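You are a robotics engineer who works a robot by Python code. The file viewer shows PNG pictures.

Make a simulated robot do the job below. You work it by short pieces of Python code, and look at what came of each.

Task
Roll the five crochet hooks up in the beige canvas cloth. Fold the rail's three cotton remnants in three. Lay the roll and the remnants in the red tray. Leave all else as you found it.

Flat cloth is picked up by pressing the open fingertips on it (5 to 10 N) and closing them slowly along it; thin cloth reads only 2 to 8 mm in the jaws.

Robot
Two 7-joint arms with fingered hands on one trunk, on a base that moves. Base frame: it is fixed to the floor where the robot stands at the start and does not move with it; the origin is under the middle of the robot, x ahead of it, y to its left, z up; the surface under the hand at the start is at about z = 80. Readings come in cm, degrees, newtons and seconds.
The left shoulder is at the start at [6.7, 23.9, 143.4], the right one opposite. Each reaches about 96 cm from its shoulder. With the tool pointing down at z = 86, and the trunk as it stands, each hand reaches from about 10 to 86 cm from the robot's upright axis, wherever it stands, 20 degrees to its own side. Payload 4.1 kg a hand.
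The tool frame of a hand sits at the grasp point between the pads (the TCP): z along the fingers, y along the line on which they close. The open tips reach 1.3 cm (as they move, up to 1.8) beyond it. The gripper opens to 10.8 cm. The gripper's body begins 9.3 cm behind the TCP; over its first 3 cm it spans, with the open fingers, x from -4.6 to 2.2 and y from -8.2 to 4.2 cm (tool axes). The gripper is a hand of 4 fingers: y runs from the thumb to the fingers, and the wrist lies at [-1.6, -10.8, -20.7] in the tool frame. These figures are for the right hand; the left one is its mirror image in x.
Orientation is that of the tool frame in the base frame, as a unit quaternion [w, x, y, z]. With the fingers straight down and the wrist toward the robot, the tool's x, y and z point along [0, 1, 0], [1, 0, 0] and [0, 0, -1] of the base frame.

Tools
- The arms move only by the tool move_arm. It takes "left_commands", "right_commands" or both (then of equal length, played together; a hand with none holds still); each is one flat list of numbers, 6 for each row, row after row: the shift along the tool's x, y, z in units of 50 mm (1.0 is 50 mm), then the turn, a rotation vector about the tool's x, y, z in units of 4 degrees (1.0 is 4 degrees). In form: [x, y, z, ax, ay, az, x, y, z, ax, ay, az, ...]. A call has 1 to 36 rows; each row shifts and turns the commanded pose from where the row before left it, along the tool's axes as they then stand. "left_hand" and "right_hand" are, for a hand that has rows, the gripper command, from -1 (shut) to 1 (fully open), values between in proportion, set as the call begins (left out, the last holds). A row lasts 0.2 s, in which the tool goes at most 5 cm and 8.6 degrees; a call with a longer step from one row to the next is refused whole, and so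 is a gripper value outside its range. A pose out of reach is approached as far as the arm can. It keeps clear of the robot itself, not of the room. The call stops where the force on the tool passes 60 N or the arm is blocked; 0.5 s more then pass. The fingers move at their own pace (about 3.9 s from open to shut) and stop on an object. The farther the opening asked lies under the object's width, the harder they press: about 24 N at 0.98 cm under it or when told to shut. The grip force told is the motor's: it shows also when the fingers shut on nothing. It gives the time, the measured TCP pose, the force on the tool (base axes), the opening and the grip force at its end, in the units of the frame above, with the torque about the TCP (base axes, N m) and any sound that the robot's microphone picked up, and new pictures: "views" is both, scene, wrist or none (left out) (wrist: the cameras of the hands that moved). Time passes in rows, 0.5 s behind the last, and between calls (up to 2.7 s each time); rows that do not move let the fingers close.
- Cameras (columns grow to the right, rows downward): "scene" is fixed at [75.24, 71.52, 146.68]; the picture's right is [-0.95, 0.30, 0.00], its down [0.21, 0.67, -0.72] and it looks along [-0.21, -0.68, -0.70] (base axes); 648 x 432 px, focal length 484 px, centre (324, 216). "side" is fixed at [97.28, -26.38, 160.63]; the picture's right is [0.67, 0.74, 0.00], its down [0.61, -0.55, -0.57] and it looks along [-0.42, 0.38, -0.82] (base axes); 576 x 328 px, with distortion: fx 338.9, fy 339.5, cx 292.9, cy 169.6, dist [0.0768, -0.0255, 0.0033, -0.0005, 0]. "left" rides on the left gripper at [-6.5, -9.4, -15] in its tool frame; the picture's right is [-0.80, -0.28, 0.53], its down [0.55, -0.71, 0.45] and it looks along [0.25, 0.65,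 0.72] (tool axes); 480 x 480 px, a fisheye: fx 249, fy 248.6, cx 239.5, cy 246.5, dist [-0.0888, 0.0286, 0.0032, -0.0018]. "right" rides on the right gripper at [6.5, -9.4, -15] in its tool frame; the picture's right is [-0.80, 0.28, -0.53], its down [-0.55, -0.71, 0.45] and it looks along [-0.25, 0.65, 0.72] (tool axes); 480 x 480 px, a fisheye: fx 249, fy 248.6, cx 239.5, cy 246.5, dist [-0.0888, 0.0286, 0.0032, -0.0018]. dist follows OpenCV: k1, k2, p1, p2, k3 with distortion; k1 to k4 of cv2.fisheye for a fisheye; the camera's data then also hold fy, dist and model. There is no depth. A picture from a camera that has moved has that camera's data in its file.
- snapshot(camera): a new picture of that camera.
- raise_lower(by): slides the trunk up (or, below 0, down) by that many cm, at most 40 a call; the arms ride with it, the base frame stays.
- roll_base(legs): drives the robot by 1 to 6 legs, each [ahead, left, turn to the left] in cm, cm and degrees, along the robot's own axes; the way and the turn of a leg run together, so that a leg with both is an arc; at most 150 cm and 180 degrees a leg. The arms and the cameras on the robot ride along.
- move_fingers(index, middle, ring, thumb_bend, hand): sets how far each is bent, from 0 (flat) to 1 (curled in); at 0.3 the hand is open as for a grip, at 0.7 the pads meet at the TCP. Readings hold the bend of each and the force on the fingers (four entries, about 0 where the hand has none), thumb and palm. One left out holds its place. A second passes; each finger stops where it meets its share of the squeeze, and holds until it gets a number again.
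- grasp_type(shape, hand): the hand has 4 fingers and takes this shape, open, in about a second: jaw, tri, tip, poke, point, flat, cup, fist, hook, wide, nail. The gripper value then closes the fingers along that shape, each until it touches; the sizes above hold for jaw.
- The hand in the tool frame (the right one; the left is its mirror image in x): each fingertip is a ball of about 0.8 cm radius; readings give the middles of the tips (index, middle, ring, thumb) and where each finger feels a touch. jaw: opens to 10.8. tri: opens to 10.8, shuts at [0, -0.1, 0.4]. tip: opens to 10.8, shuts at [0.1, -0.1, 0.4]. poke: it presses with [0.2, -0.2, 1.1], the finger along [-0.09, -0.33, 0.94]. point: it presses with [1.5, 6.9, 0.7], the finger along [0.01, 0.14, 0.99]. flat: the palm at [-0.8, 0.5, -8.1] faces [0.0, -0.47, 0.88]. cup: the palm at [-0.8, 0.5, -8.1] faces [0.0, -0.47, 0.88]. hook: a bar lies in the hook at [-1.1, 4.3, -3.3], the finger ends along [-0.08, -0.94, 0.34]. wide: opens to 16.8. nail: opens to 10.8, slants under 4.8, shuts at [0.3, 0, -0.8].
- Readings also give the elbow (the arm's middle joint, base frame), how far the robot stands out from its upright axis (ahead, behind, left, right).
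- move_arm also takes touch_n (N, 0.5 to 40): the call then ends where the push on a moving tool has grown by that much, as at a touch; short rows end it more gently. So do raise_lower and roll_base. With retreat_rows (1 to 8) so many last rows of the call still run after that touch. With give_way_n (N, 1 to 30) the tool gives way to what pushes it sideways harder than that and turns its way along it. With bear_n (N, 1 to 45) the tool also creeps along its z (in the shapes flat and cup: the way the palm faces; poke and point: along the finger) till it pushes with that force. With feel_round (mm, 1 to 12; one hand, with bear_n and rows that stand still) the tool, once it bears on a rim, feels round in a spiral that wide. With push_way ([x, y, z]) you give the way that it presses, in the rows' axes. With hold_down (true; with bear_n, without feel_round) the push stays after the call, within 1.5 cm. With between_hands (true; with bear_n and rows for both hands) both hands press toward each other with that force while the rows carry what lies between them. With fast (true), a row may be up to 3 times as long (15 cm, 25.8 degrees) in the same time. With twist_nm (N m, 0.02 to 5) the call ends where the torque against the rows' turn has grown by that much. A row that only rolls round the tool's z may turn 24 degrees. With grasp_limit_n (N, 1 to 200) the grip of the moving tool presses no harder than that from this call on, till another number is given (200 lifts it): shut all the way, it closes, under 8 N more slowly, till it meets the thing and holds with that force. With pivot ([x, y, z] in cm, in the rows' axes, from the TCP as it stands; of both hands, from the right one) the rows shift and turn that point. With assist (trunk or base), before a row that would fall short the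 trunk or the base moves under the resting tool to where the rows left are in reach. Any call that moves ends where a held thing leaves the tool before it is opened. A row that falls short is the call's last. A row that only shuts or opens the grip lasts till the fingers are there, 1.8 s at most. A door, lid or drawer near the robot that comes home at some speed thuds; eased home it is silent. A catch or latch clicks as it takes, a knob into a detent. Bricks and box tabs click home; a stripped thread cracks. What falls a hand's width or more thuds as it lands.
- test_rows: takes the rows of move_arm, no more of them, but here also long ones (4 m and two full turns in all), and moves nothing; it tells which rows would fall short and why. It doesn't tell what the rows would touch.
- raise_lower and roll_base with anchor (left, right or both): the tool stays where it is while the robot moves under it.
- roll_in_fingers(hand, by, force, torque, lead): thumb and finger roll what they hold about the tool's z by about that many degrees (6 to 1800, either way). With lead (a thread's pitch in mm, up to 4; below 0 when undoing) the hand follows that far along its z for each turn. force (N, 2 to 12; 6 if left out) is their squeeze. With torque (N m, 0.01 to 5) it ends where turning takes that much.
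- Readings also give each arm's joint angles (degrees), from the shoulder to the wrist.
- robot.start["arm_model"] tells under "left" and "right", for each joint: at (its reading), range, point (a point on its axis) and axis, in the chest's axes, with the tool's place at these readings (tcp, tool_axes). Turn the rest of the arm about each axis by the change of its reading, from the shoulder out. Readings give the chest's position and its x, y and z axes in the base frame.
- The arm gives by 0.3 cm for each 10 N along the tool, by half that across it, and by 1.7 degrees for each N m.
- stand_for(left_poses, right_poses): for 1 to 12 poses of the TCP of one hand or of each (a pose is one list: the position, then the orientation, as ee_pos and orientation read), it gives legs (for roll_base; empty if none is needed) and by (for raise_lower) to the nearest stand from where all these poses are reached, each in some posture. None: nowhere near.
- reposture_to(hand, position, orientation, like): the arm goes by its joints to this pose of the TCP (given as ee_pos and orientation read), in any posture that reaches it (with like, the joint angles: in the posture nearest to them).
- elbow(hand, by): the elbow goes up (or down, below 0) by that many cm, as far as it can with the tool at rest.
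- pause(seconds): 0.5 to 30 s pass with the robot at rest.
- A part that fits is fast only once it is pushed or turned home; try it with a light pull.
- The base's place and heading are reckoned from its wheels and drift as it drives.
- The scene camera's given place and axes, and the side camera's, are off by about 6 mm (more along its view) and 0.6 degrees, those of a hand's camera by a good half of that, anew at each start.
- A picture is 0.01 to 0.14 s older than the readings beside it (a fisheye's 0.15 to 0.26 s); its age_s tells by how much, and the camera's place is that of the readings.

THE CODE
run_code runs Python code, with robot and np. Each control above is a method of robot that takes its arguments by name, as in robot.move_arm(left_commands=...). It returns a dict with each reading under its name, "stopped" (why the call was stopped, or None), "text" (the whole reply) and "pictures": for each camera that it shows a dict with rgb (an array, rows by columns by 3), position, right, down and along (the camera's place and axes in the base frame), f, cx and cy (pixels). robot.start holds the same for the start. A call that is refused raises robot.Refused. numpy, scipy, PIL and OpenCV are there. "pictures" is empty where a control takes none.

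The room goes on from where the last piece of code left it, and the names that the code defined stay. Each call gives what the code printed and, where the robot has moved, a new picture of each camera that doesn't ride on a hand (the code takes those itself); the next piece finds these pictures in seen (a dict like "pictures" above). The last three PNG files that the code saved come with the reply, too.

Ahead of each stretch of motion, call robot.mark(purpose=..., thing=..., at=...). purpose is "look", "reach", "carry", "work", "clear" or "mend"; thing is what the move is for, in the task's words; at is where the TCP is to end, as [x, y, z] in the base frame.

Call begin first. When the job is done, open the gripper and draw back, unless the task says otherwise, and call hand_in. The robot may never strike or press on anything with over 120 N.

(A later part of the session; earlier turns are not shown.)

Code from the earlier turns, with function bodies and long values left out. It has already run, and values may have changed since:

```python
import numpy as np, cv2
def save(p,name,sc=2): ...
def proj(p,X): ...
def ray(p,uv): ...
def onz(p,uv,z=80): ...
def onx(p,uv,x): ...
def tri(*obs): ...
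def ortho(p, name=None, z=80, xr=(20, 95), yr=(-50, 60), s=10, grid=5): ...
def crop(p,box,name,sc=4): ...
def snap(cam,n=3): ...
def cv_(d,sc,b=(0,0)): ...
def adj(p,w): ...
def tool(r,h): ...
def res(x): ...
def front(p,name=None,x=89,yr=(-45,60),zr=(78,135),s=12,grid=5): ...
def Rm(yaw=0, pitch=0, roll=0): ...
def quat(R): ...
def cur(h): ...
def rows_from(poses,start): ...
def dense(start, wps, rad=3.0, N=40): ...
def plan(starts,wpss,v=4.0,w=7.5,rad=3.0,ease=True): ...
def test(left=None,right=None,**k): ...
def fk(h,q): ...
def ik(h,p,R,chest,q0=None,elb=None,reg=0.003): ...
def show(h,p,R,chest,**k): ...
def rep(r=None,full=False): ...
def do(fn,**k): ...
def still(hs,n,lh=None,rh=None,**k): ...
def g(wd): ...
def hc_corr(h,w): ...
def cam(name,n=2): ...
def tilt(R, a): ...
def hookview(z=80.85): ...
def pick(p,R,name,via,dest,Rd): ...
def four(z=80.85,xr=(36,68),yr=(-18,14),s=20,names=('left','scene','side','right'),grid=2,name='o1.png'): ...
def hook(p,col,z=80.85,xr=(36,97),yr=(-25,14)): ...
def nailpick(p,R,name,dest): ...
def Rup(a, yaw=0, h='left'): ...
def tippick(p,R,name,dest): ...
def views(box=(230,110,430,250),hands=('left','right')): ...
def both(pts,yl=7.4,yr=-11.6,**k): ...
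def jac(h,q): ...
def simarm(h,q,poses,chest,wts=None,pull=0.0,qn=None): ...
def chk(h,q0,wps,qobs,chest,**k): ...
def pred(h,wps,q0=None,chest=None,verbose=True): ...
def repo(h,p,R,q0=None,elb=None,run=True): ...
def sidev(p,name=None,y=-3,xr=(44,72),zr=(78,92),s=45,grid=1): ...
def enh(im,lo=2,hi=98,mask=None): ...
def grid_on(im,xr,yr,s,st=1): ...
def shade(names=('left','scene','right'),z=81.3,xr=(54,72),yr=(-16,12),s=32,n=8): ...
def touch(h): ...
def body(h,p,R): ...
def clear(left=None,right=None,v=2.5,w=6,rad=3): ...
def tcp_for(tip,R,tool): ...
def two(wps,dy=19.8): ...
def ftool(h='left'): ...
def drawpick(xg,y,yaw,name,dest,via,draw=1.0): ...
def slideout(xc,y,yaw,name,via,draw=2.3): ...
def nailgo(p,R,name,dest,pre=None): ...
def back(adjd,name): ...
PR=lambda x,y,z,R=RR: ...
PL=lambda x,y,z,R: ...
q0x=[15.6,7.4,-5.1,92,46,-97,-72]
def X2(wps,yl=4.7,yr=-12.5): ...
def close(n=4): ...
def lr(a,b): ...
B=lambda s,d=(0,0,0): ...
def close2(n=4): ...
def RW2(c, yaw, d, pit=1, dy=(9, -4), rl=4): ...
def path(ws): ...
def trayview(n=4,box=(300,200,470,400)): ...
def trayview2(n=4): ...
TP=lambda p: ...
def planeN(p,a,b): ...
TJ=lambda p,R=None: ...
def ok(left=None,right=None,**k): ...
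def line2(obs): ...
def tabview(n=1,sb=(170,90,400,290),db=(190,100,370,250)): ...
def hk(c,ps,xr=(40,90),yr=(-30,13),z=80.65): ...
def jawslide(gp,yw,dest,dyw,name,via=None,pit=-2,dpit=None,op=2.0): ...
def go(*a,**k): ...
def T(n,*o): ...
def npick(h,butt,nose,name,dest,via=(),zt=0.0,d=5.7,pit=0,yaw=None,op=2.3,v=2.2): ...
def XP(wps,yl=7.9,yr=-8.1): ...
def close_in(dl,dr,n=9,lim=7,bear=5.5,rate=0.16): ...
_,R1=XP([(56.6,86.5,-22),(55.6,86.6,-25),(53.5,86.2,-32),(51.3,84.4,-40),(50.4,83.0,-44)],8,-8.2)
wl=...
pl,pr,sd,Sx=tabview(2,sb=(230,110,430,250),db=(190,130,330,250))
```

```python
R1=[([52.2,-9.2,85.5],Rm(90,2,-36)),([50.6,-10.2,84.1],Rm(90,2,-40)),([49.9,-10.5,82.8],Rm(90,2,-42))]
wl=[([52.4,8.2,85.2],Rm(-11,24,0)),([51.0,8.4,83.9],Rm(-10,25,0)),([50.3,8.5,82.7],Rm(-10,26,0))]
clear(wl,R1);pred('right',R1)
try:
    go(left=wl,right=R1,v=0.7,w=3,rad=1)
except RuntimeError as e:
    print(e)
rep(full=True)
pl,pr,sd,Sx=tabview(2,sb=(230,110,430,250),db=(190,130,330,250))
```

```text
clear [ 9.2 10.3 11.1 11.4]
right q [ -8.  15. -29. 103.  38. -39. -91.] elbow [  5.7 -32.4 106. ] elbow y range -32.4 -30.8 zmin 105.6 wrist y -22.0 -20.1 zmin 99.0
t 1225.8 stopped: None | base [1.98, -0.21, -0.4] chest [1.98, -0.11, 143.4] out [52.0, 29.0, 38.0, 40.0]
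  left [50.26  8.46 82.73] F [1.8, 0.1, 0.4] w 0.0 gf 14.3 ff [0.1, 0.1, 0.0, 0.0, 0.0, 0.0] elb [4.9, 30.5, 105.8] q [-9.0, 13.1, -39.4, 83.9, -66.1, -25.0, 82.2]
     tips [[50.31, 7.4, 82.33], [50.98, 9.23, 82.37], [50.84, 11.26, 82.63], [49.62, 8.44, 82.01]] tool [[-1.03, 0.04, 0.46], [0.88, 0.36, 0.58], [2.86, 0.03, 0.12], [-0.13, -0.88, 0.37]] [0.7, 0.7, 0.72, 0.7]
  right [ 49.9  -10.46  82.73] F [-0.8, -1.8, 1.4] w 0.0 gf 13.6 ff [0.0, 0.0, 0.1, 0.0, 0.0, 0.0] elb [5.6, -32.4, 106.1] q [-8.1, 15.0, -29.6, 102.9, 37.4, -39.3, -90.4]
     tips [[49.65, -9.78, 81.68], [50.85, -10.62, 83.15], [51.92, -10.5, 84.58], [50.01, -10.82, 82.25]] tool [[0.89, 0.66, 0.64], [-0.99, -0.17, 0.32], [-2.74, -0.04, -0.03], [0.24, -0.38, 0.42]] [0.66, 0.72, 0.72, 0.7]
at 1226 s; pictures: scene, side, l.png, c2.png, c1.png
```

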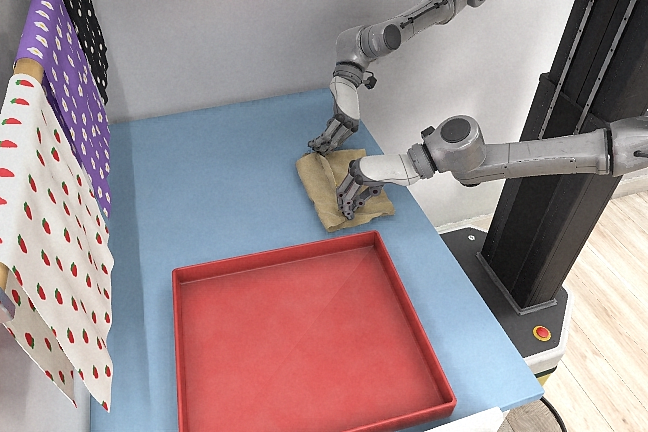

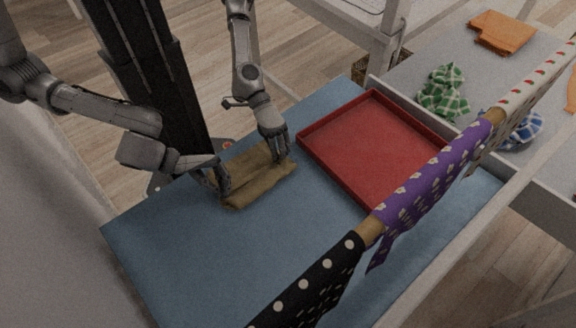

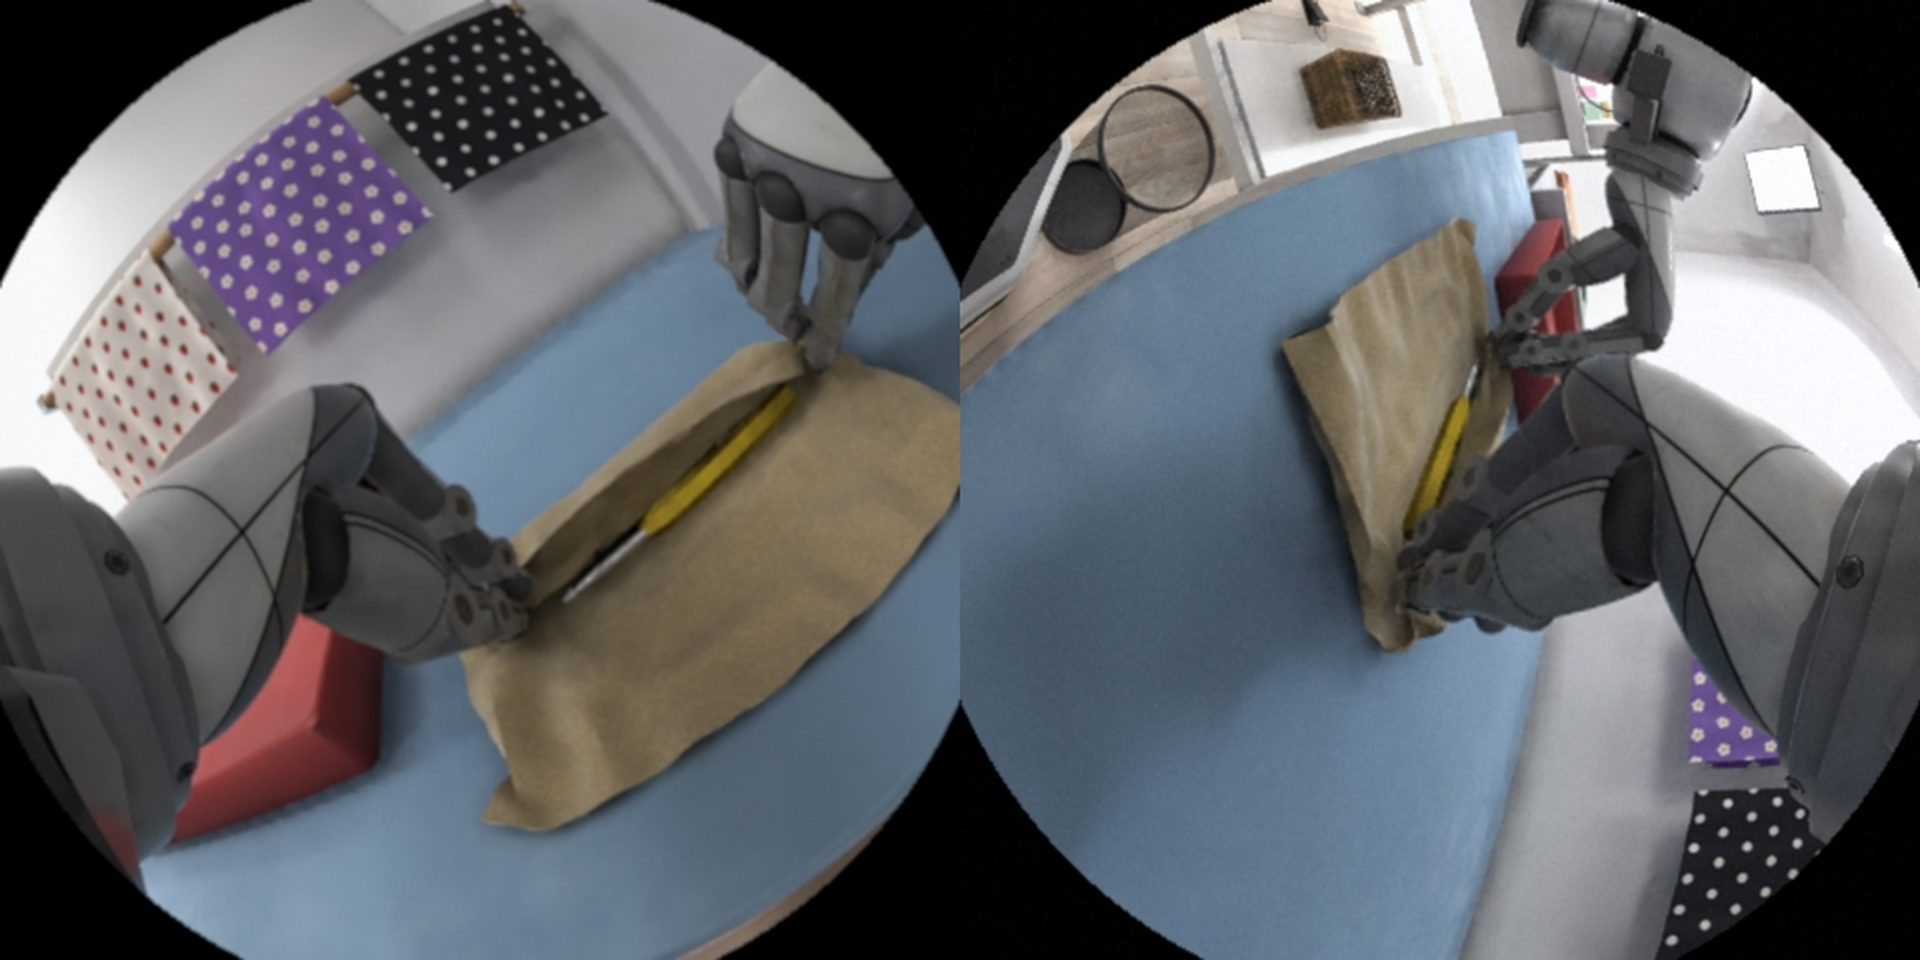

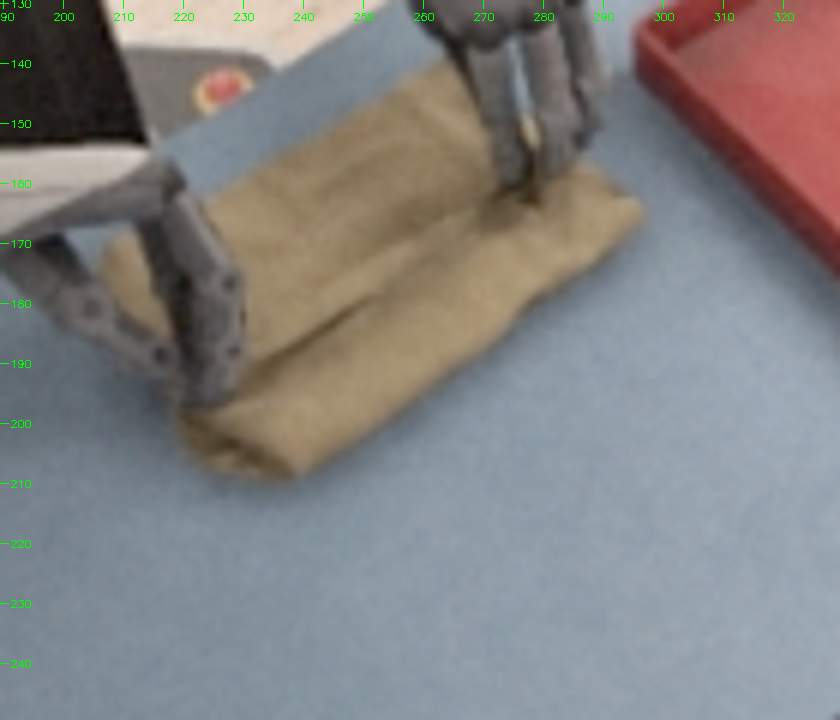

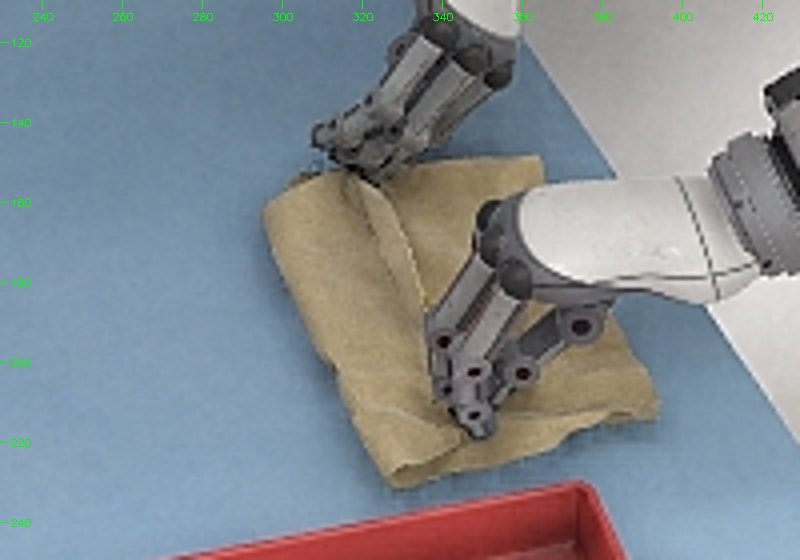

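```python
print('yellow tip',tri((pl,(282.5,300.5)),(pr,(257,184))))
ps=four(z=80.8,xr=(38,64),yr=(-15,15),s=24,grid=1)
```

```text
yellow tip (array([50.38,  6.41, 80.02]), [0.16, 0.16])
at 1226 s; pictures: o1.png
```

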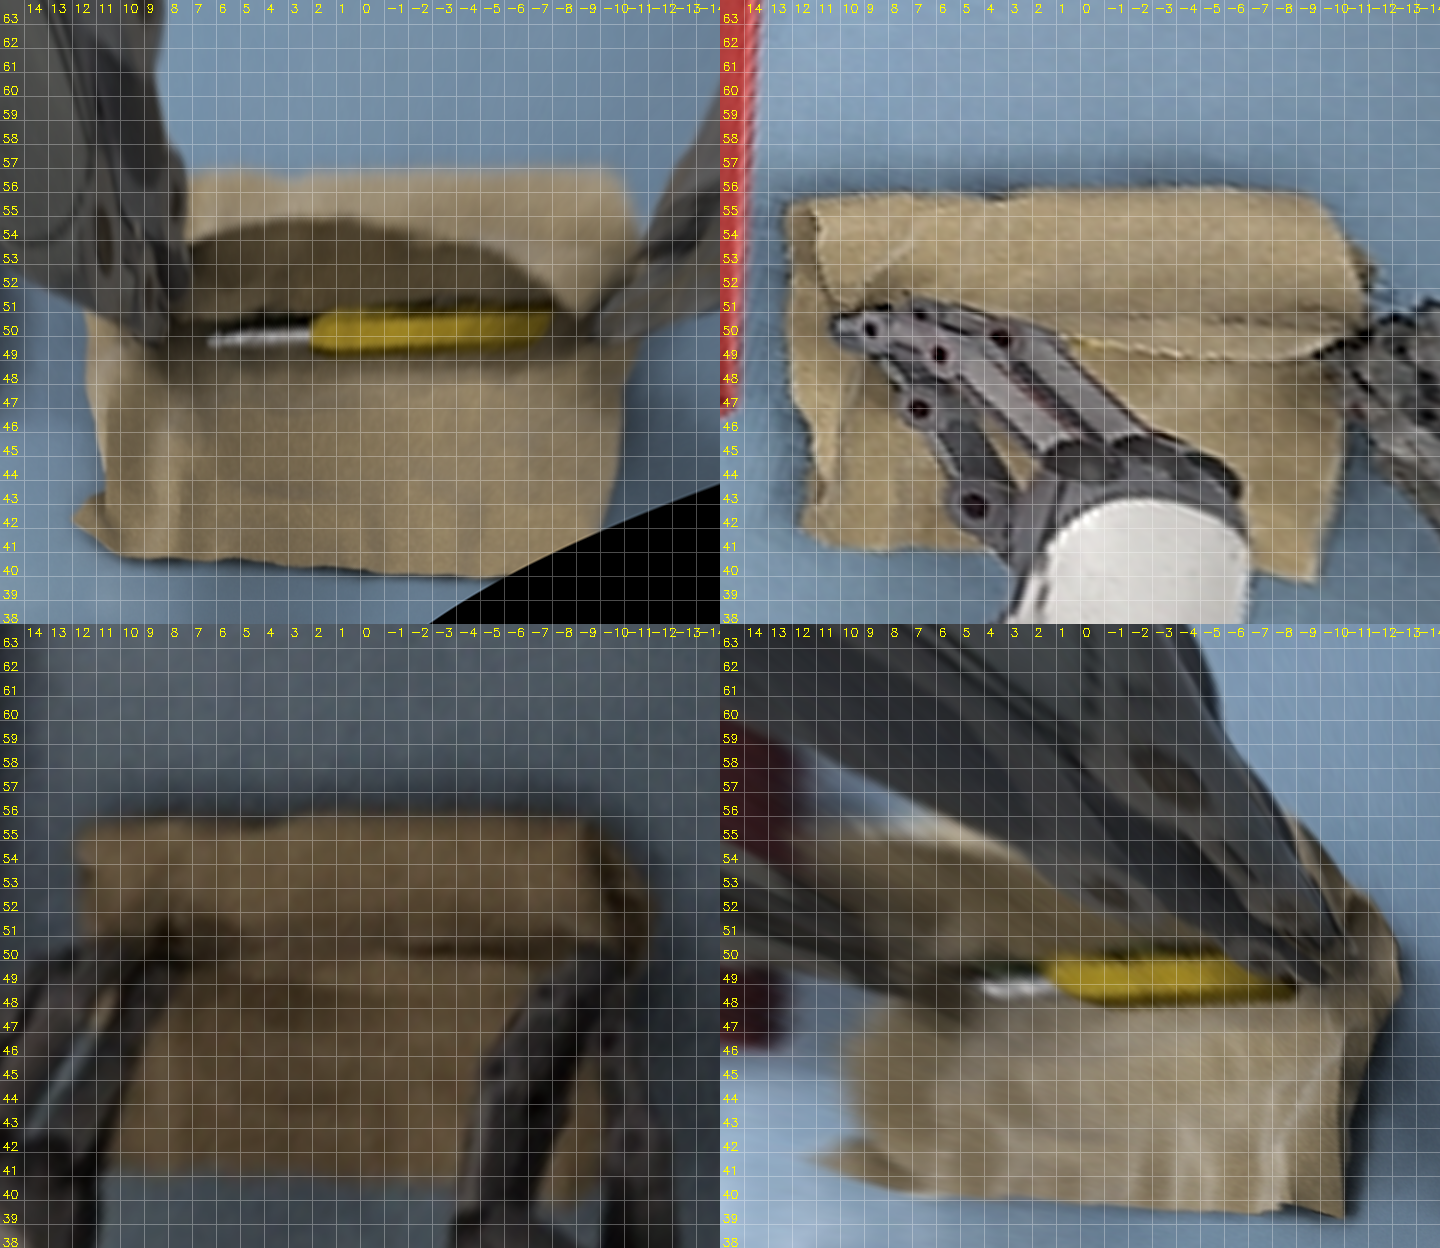

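```python
pL,QL=cur('left');pR,QR=cur('right')
go(left=[(pL+[-0.3,0.45,-0.55],QL)],right=[(pR+[-0.2,-0.35,-0.25],QR)],v=0.4)
robot.mark(purpose='clear',thing='beige canvas cloth',at=[49.6,9.0,85.0])
still(['left','right'],1,lh=g(2.2),rh=g(2.2));rep()
pL,QL=cur('left');pR,QR=cur('right')
go(left=[(pL+[-0.4,0.2,3.2],QL)],right=[(pR+[-0.4,0,3.2],Rm(90,2,-36))],v=1.4,w=4);rep(full=True)
pl,pr,sd,Sx=tabview(2,sb=(230,110,430,250),db=(190,130,330,250))
```

```text
t 1227.9 stopped: None | base [1.98, -0.21, -0.4] chest [1.97, -0.11, 143.4] out [53.0, 29.0, 39.0, 40.0]
  left [49.96  8.97 82.21] F [1.6, 1.1, 0.0] w 2.31 gf 0.0 ff [0.0, 0.0, 0.0, 0.1, 0.0, 0.0] elb [4.6, 30.6, 105.9] q [-9.5, 13.2, -38.6, 83.2, -68.2, -23.8, 84.1]
  right [ 49.76 -10.75  82.53] F [0.2, -2.3, 0.2] w 2.2 gf 0.1 ff [0.0, 0.0, 0.1, 0.0, 0.1, 0.0] elb [5.6, -32.7, 106.1] q [-8.2, 15.4, -29.6, 102.8, 37.9, -38.9, -90.6]
Traceback (most recent call last):
  File "code384", line 6, in <module>
    go(left=[(pL+[-0.4,0.2,3.2],QL)],right=[(pR+[-0.4,0,3.2],Rm(90,2,-36))],v=1.4,w=4);rep(full=True)
    ~~^^^^^^^^^^^^^^^^^^^^^^^^^^^^^^^^^^^^^^^^^^^^^^^^^^^^^^^^^^^^^^^^^^^^^^^^^^^^^^^^
  File "code301", line 3, in go
    r=_go2(*a,**k)
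  File "code51", line 11, in go
    if e<ymin or wv<-34: raise RuntimeError('right arm too near the wall: elbow %.1f wrist %.1f'%(e,wv))
                         ^^^^^^^^^^^^^^^^^^^^^^^^^^^^^^^^^^^^^^^^^^^^^^^^^^^^^^^^^^^^^^^^^^^^^^^^^^^^^^^
RuntimeError: right arm too near the wall: elbow -32.8 wrist -22.3
at 1228 s; pictures: scene, side
```

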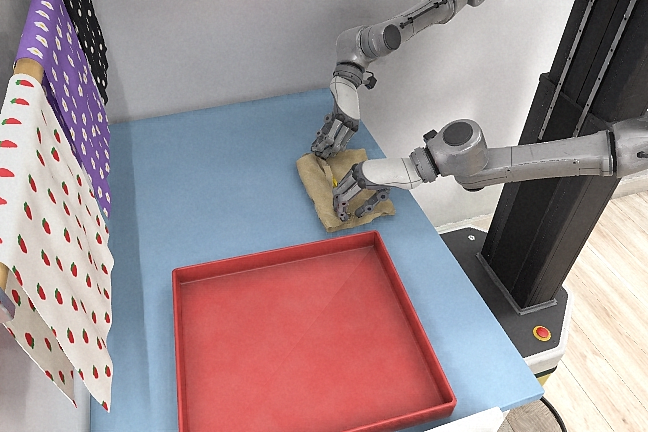

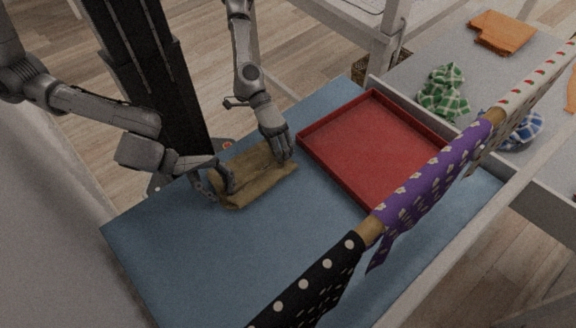

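```python
w=[(pR+[-0.2,0.7,3.2],Rm(90,2,-42))];pred('right',w)
go(left=[(pL+[-0.4,0.2,3.2],QL)],right=w,v=1.4,w=4);rep(full=True)
pl,pr,sd,Sx=tabview(2,sb=(230,110,430,250),db=(190,130,330,250))
print(q0x)
repo('left',[42.2,9.2,87.5],Rm(-90,2,3),q0=q0x,elb=30,run=False)
repo('right',[41.4,-8.3,87.5],Rm(90,2,-3),q0=q0x,elb=-26,run=False)
```

```text
right q [ -9.  15. -29. 108.  34. -43. -87.] elbow [  5.  -32.2 106.1] elbow y range -32.4 -32.2 zmin 106.1 wrist y -21.9 -21.6 zmin 100.4
t 1229.2 stopped: None | base [1.98, -0.21, -0.4] chest [1.95, -0.1, 143.4] out [52.0, 29.0, 40.0, 40.0]
  left [49.55  9.19 85.34] F [1.5, -0.9, 0.7] w 2.31 gf 0.1 ff [0.1, 0.0, 0.1, 0.0, 0.0, 0.1] elb [4.1, 32.0, 106.2] q [-10.1, 15.6, -41.3, 91.0, -58.3, -28.8, 74.9]
     tips [[51.27, 7.93, 85.84], [51.62, 9.89, 85.8], [51.78, 11.63, 86.17], [47.96, 9.61, 84.2]] tool [[-0.94, 1.94, 0.39], [1.05, 1.92, 0.42], [2.79, 1.95, 0.02], [0.14, -1.97, 0.31]] [0.62, 0.62, 0.62, 0.61]
  right [ 49.54 -10.06  85.73] F [0.1, -0.6, -0.9] w 2.2 gf 0.1 ff [0.0, 0.1, 0.1, 0.0, 0.1, 0.0] elb [4.8, -32.3, 106.1] q [-9.3, 14.9, -29.5, 108.4, 33.9, -42.9, -86.8]
     tips [[49.29, -8.11, 84.98], [50.56, -8.24, 86.16], [51.45, -8.13, 87.61], [49.89, -12.04, 85.57]] tool [[0.69, 1.94, 0.46], [-1.04, 1.81, 0.43], [-2.68, 1.93, -0.04], [-0.15, -1.99, 0.29]] [0.62, 0.62, 0.62, 0.61]
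[15.6, 7.4, -5.1, 92, 46, -97, -72]
left q [ -3.  11. -23. 112.  43. -85. -62.] err 0.00 tcp lo [42.2  9.2 82.8] hi [50.9 17.8 87.5] elbow y 29.8 32.1 wrist y 14.2 20.8
right q [ -5.   4. -20. 112.  38. -89. -67.] err 0.00 tcp lo [41.4 -9.9 85.6] hi [49.5 -8.3 87.5] elbow y -32.3 -25.9 wrist y -21.5 -19.8
at 1229 s; pictures: scene, side, l.png, c2.png, c1.png
```

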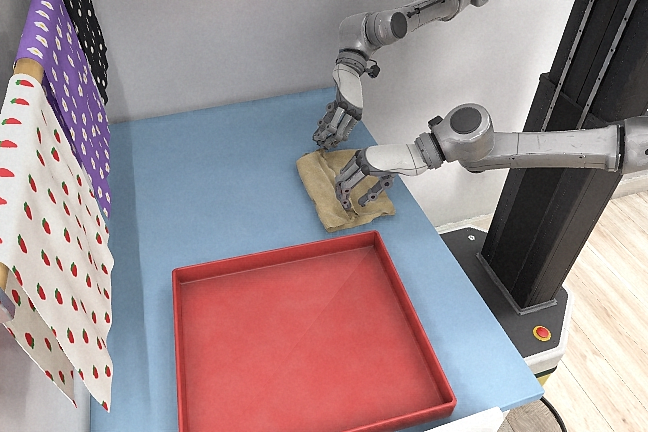

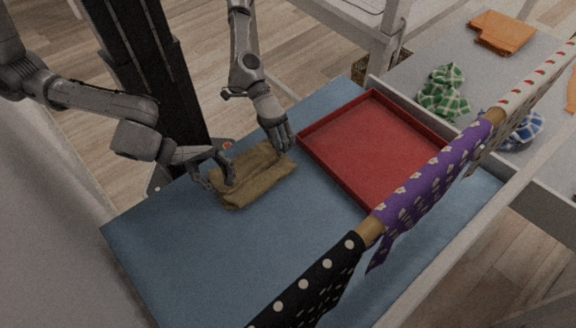

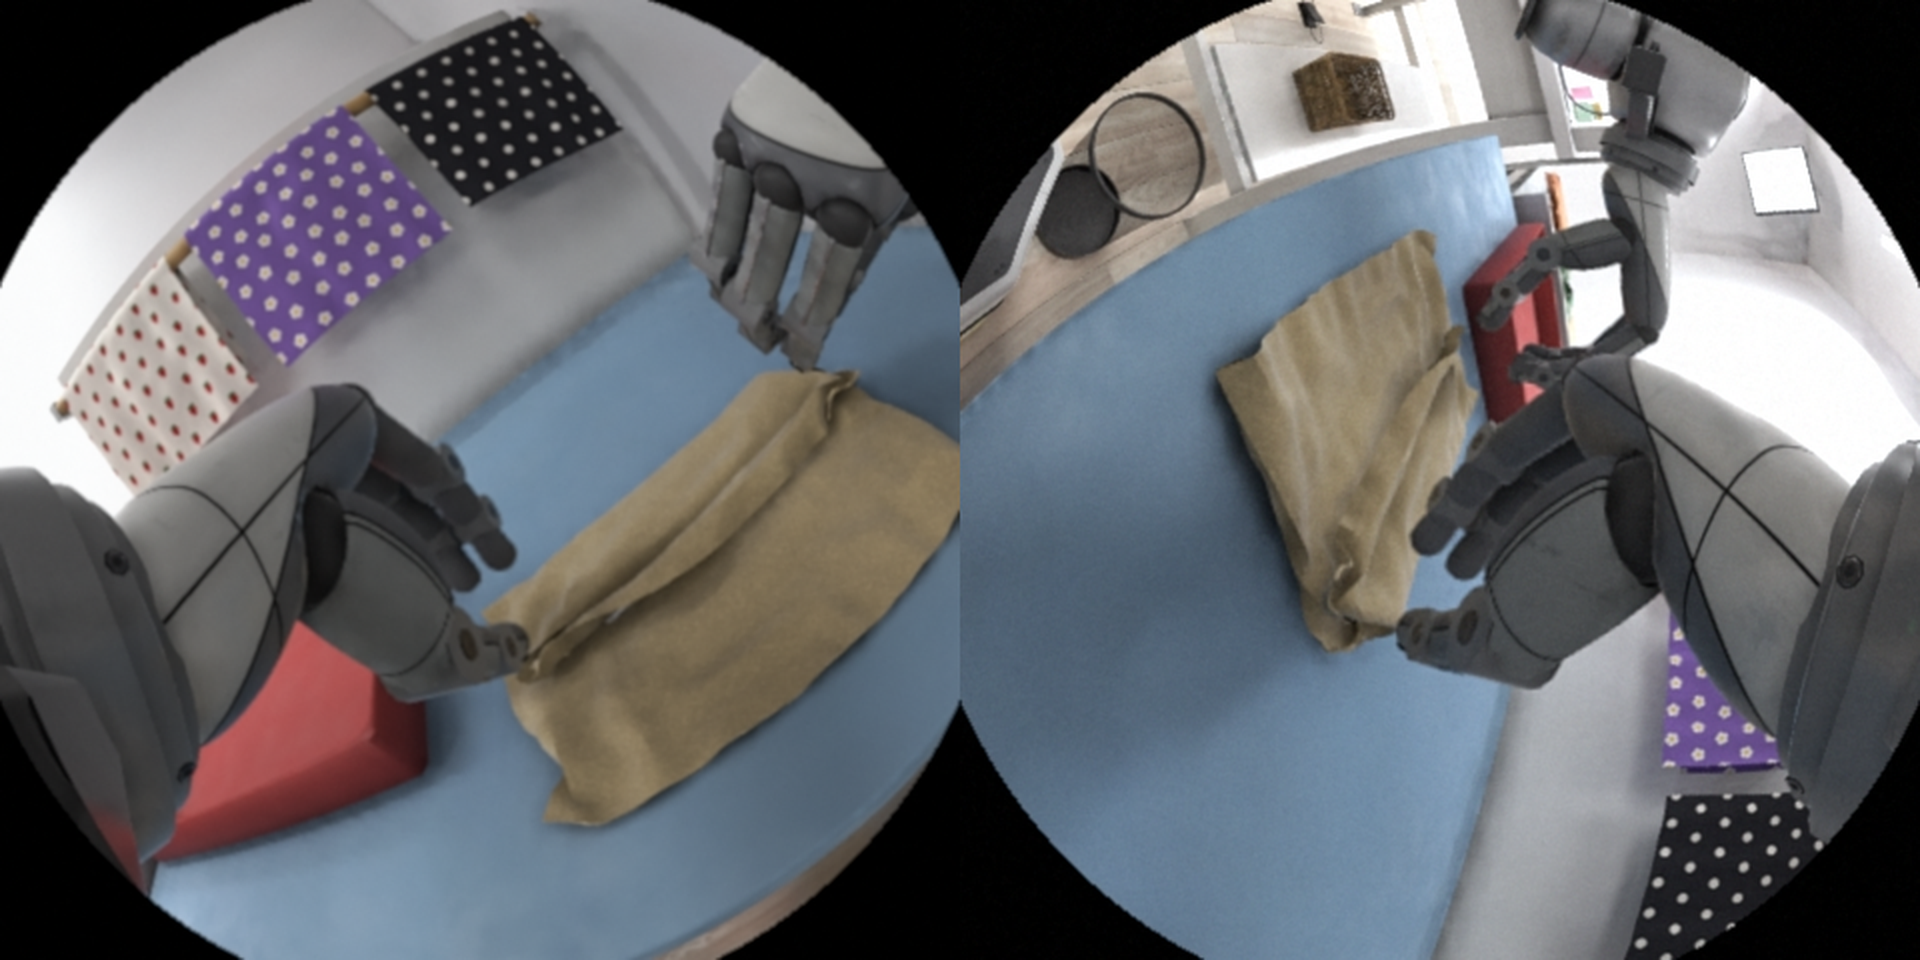

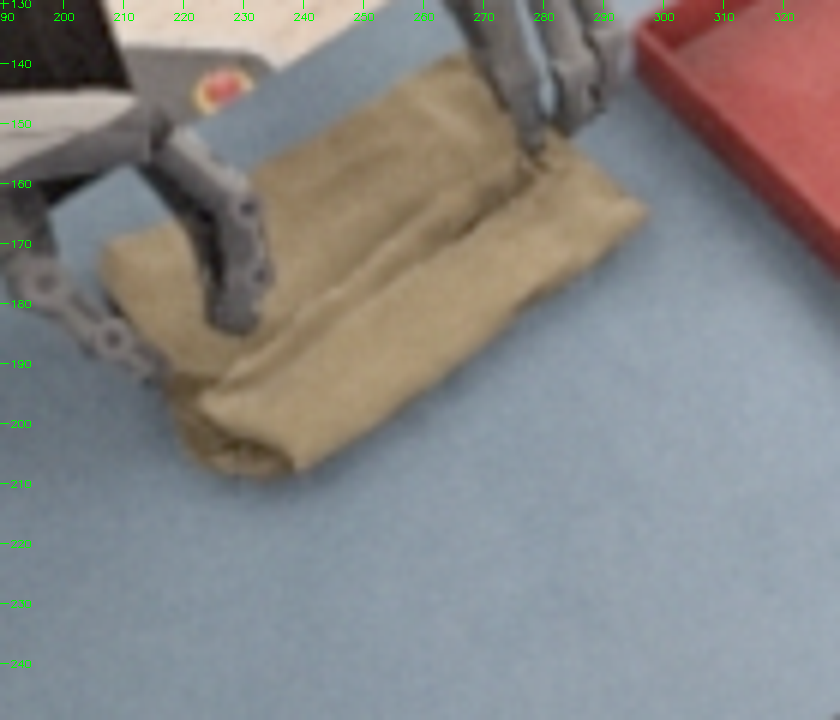

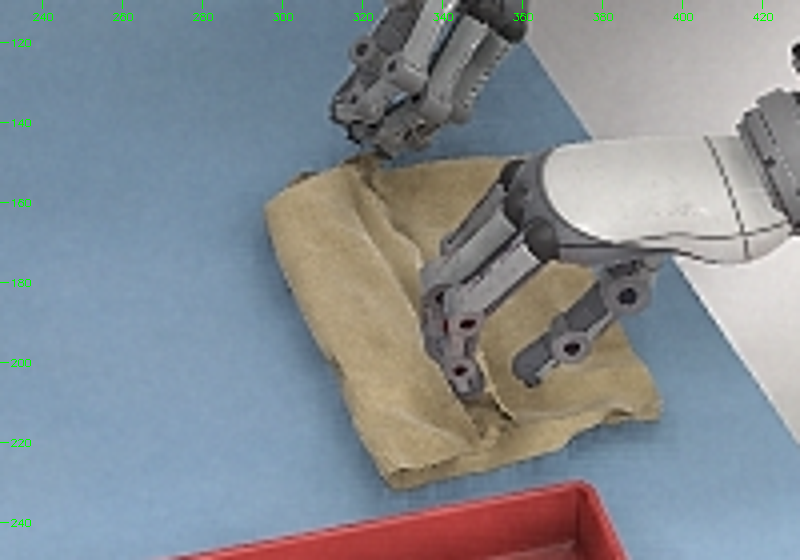

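```python
RLx=Rm(-90,2,3);RRx=Rm(90,2,-3)
for wl in ([([48.5,9.3,87.5],Rm(-25,6,0)),([42.3,9.2,87.5],RLx)],[([49.5,9.3,87.5],Rm(-20,2,0)),([47,9.3,88],Rm(-60,0,0)),([42.3,9.2,87.5],RLx)]):
    pred('left',wl);print(test(wl,None)['text'][:200]);clear(wl,None)
print([ (j['range']) for j in robot.start['arm_model']['left']['joints']] if 'joints' in robot.start['arm_model']['left'] else robot.start['arm_model']['left'])
```

```text
left q [  48.   50. -103.  112.   31.  -18.    8.] elbow [ 34.8  47.7 127.1] elbow y range 33.3 49.1 zmin 106.4 wrist y 14.5 21.0 zmin 100.2
every row is in reach
left fingertips at the last pose, as now bent (base frame): [[41.5, 7.2, 87.1], [43.4, 7.2, 87.2], [45.1, 7.2, 87.7], [42.4, 11.1, 87.1]]
clear [11.7 11.8 11.8 11.6 11.3 10.9 10.5 10.1  9.8  9.4  9.2  9.   8.8  8.7
  8.7  8.7]
left q [ 41.  50. -94. 113.  42. -25.  -6.] elbow [ 32.2  48.5 124.7] elbow y range 33.2 48.7 zmin 106.3 wrist y 14.4 20.7 zmin 100.3
every row is in reach
left fingertips at the last pose, as now bent (base frame): [[41.5, 7.2, 87.1], [43.4, 7.2, 87.2], [45.1, 7.2, 87.7], [42.5, 11.1, 87.1]]
clear [11.6 11.7 11.8 11.9 11.8 11.5 11.1 10.7 10.3  9.9  9.5  9.1  8.8  8.6
  8.6  8.6  8.7]
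{'at': [-6.99, 13.22, -19.95, 125.36, -3.46, -79.69, 22.37], 'range': [[-66.0, 170.0], [-23.0, 147.0], [-147.0, 147.0], [2.0, 144.0], [-164.0, 164.0], [-115.0, 115.0], [-172.0, 172.0]], 'point': [[6.67, 16.6, 0.04], [6.41, 23.95, 0.05], [5.04, 26.55, -11.05], [4.8, 31.67, -37.54], [14.99, 27.76, -36.06], [35.66, 25.38, -25.39], [38.99, 25.38, -29.77]], 'axis': [[0.0007, -0.9554, -0.2953], [0.9928, 0.0359, -0.114], [0.1192, -0.2263, 0.9667], [-0.3304, -0.9272, -0.1763], [-0.8326, 0.3743, -0.4083], [-0.3029, -0.9248, -0.23], [-0.6053, 0.0003, 0.796]], 'slides': [False, False, False, False, False, False, False], 'tcp': [46.57, 23.76, -46.04], 'tool_axes': [[0.0, 1.0, -0.0003], [1.0, 0.0, 0.0044], [0.0044, -0.0003, -1.0]]}
at 1229 s; pictures: scene, side
```

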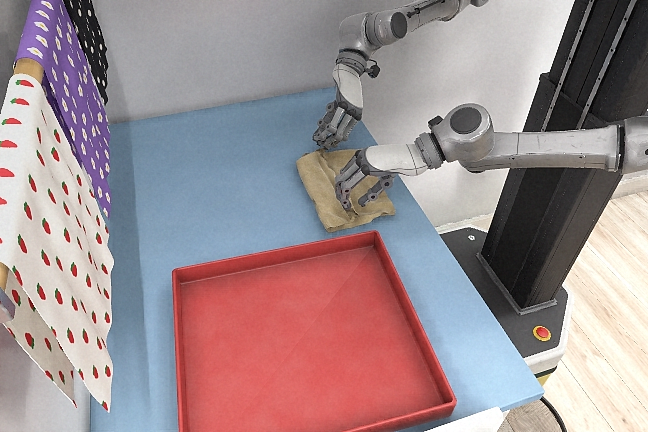

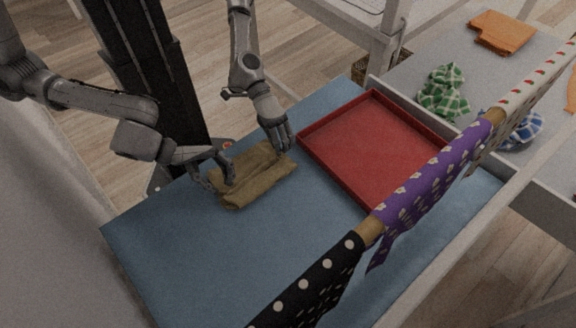

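```python
robot.mark(purpose='reach',thing='near corners of the beige canvas cloth',at=[42.2,9.2,81.6])
go(left=[([47.0,8.6,89.0],Rm(-22,3,0))],lh=g(2.6),v=2,w=7);rep()
repo('left',[42.2,9.2,86.5],RLx,q0=q0x,elb=30,run=False)
```

```text
t 1231.3 stopped: None | base [1.98, -0.21, -0.4] chest [2.02, -0.07, 143.4] out [52.0, 29.0, 48.0, 40.0]
  left [47.11  8.59 88.94] F [1.8, 1.1, 0.2] w 2.66 gf 0.0 ff [0.0, 0.1, 0.0, 0.0, 0.0, 0.0] elb [14.3, 39.8, 108.9] q [5.2, 28.8, -56.2, 112.2, -8.2, -60.2, 46.3]
  right [ 49.55 -10.08  85.74] F [0.5, 0.1, -0.6] w 2.2 gf 0.0 ff [0.0, 0.1, 0.0, 0.1, 0.0, 0.1] elb [4.8, -32.4, 106.1] q [-9.3, 14.9, -29.5, 108.5, 33.9, -42.9, -86.8]
left q [ -3.  11. -23. 111.  43. -84. -63.] err 0.00 tcp lo [42.2  8.8 86.2] hi [47.  11.2 89.2] elbow y 29.8 39.9 wrist y 14.6 20.7
at 1231 s; pictures: scene, side
```

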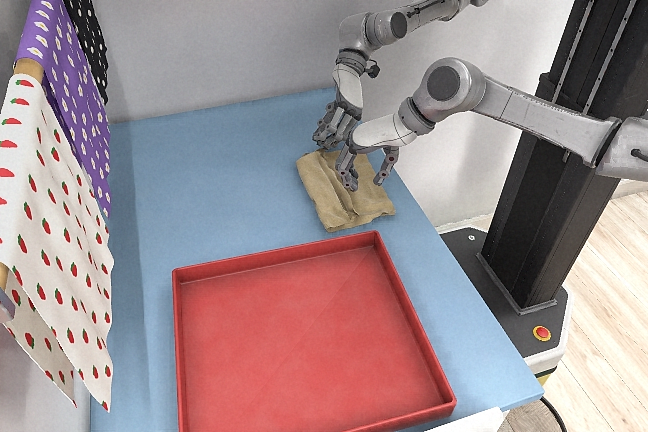

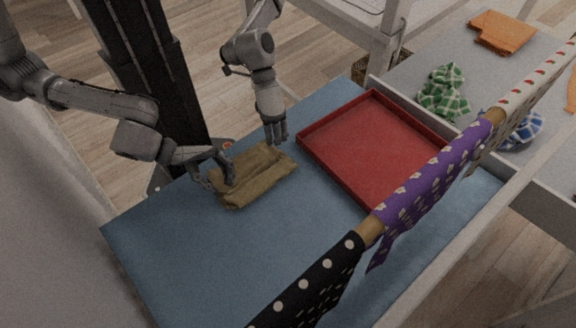

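```python
r=repo('left',[42.2,9.2,86.5],RLx,q0=q0x,elb=30);print(r['stopped'])
r=repo('right',[41.4,-8.2,86.8],RRx,q0=q0x,elb=-24);rep(full=True)
pl,pr,sd,Sx=tabview(2,sb=(280,110,430,250),db=(190,130,330,250))
ps=four(z=80.7,xr=(36,60),yr=(-15,15),s=24,grid=1)
```

```text
left q [ -3.  11. -23. 111.  43. -84. -63.] err 0.00 tcp lo [42.2  8.8 86.2] hi [47.  11.2 89.2] elbow y 29.8 39.9 wrist y 14.6 20.7
None
right q [ -5.   1. -18. 111.  36. -90. -70.] err 0.00 tcp lo [41.4 -9.9 85.4] hi [49.5 -8.2 86.8] elbow y -32.3 -24.0 wrist y -21.4 -19.7
t 1235.2 stopped: None | base [1.98, -0.21, -0.4] chest [2.05, -0.08, 143.33] out [46.0, 29.0, 38.0, 38.0]
  left [42.26  9.21 86.46] F [2.3, 0.9, 0.5] w 2.66 gf 0.0 ff [0.0, 0.0, 0.1, 0.0, 0.0, 0.0] elb [10.0, 31.0, 105.6] q [-2.5, 12.8, -24.8, 111.4, 43.6, -82.0, -61.6]
     tips [[41.38, 7.14, 86.09], [43.25, 7.06, 86.21], [45.05, 7.08, 86.7], [42.36, 11.49, 86.12]] tool [[-0.9, 2.06, 0.39], [0.97, 2.14, 0.38], [2.8, 2.13, -0.02], [0.08, -2.29, 0.27]] [0.6, 0.6, 0.6, 0.6]
  right [41.43 -8.19 86.8 ] F [3.0, -0.8, -2.7] w 2.2 gf 0.1 ff [0.0, 0.1, 0.0, 0.1, 0.1, 0.1] elb [9.5, -31.0, 105.6] q [-2.8, 12.6, -27.0, 112.5, 42.4, -81.6, -60.1]
     tips [[40.76, -6.24, 86.37], [42.48, -6.36, 86.49], [44.09, -6.25, 87.05], [41.61, -10.17, 86.45]] tool [[0.69, 1.94, 0.46], [-1.04, 1.81, 0.43], [-2.68, 1.93, -0.04], [-0.15, -1.99, 0.29]] [0.62, 0.62, 0.62, 0.61]
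at 1235 s; pictures: scene, side, c2.png, c1.png, o1.png
```

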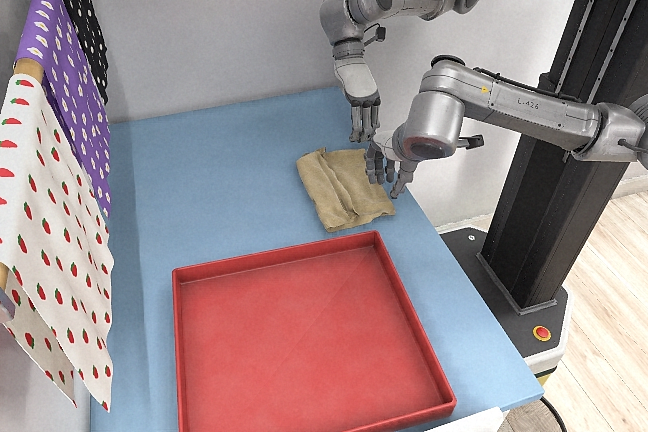

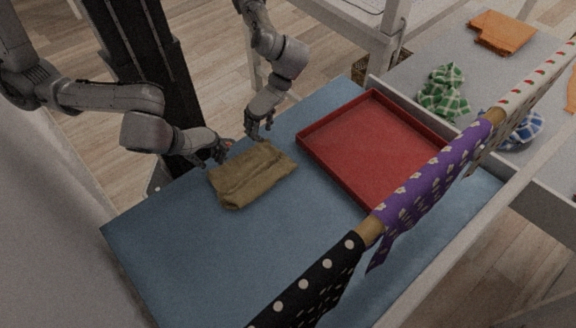

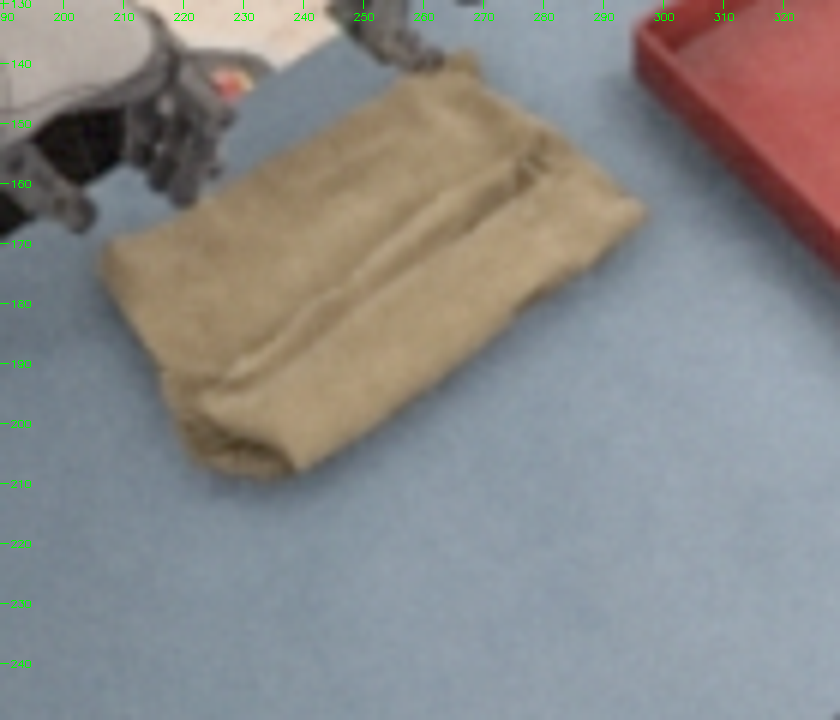

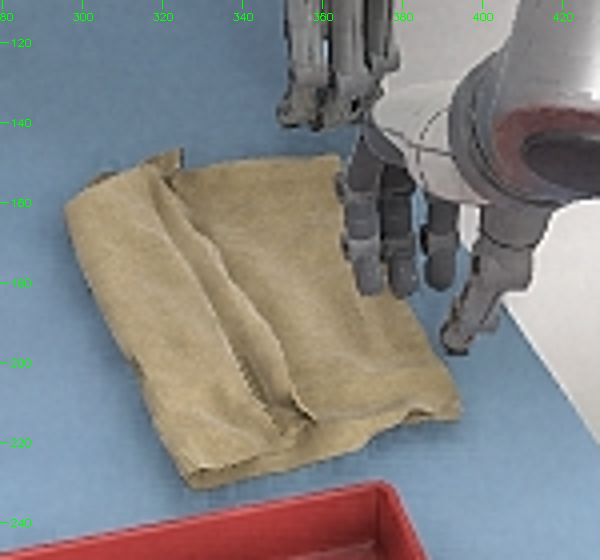

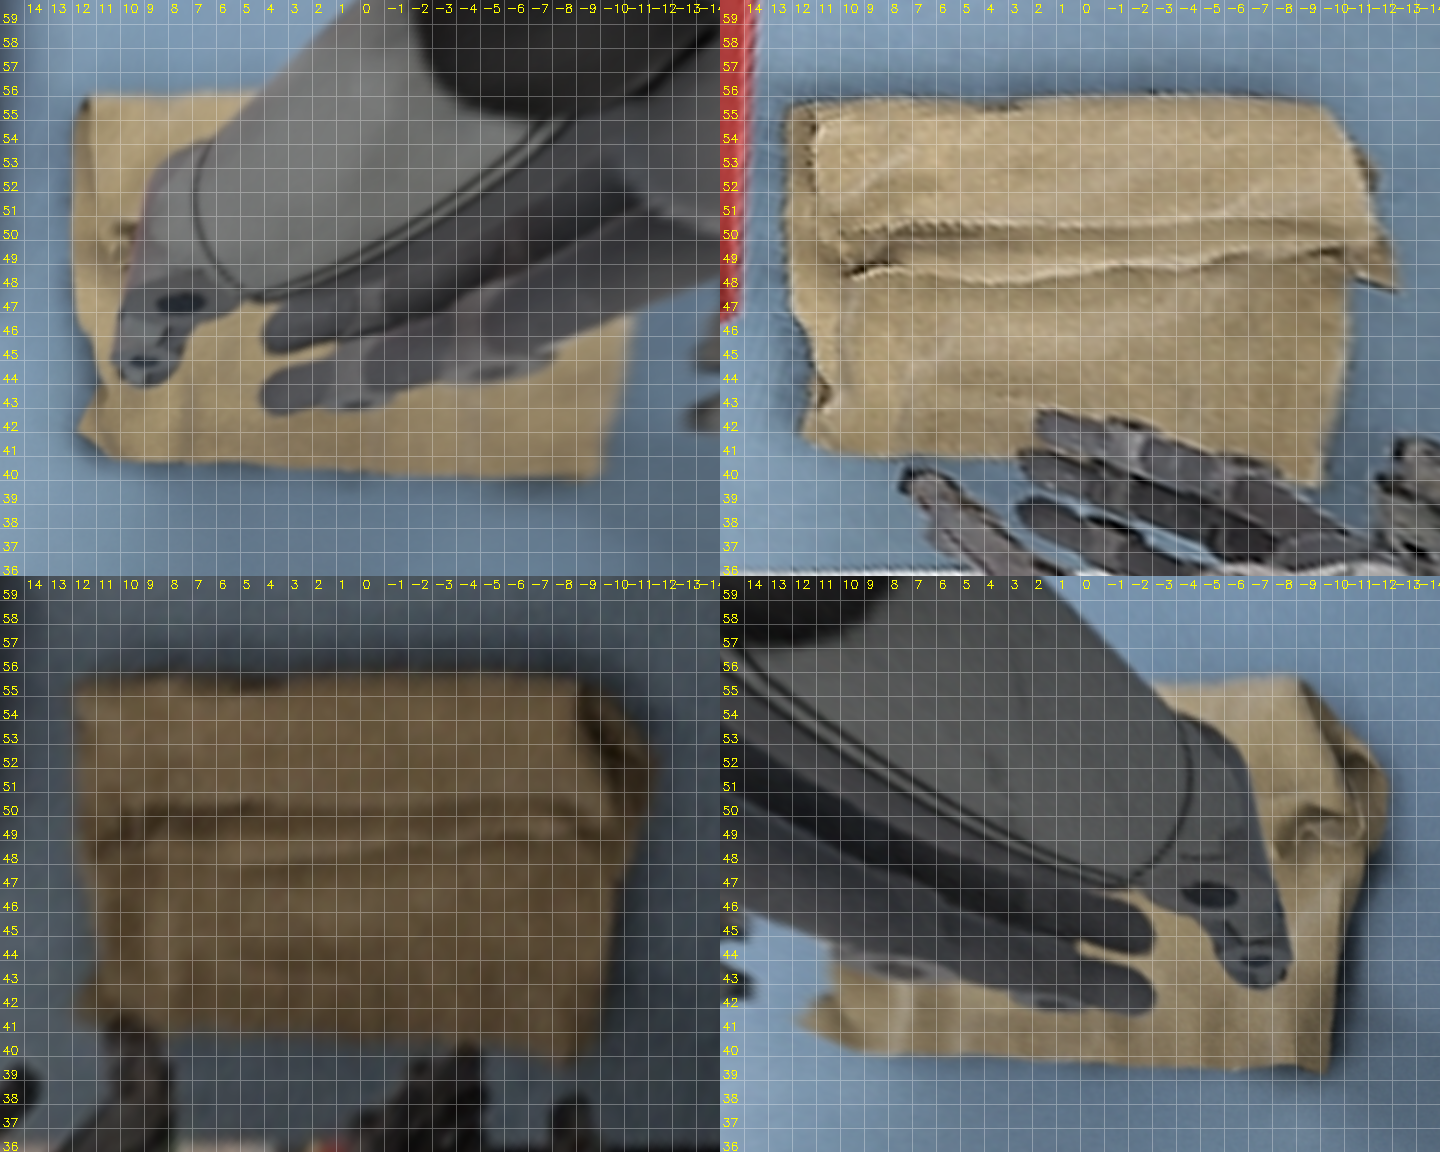

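```python
pl=cam('left',3);pr=cam('right',3)
crop(pl,(230,230,400,400),'c1.png',6);crop(pr,(80,230,250,400),'c2.png',6)
save(np.hstack([pl['rgb'],pr['rgb']]),'l.png',2)
```

```text
at 1235 s; pictures: c1.png, c2.png, l.png
```

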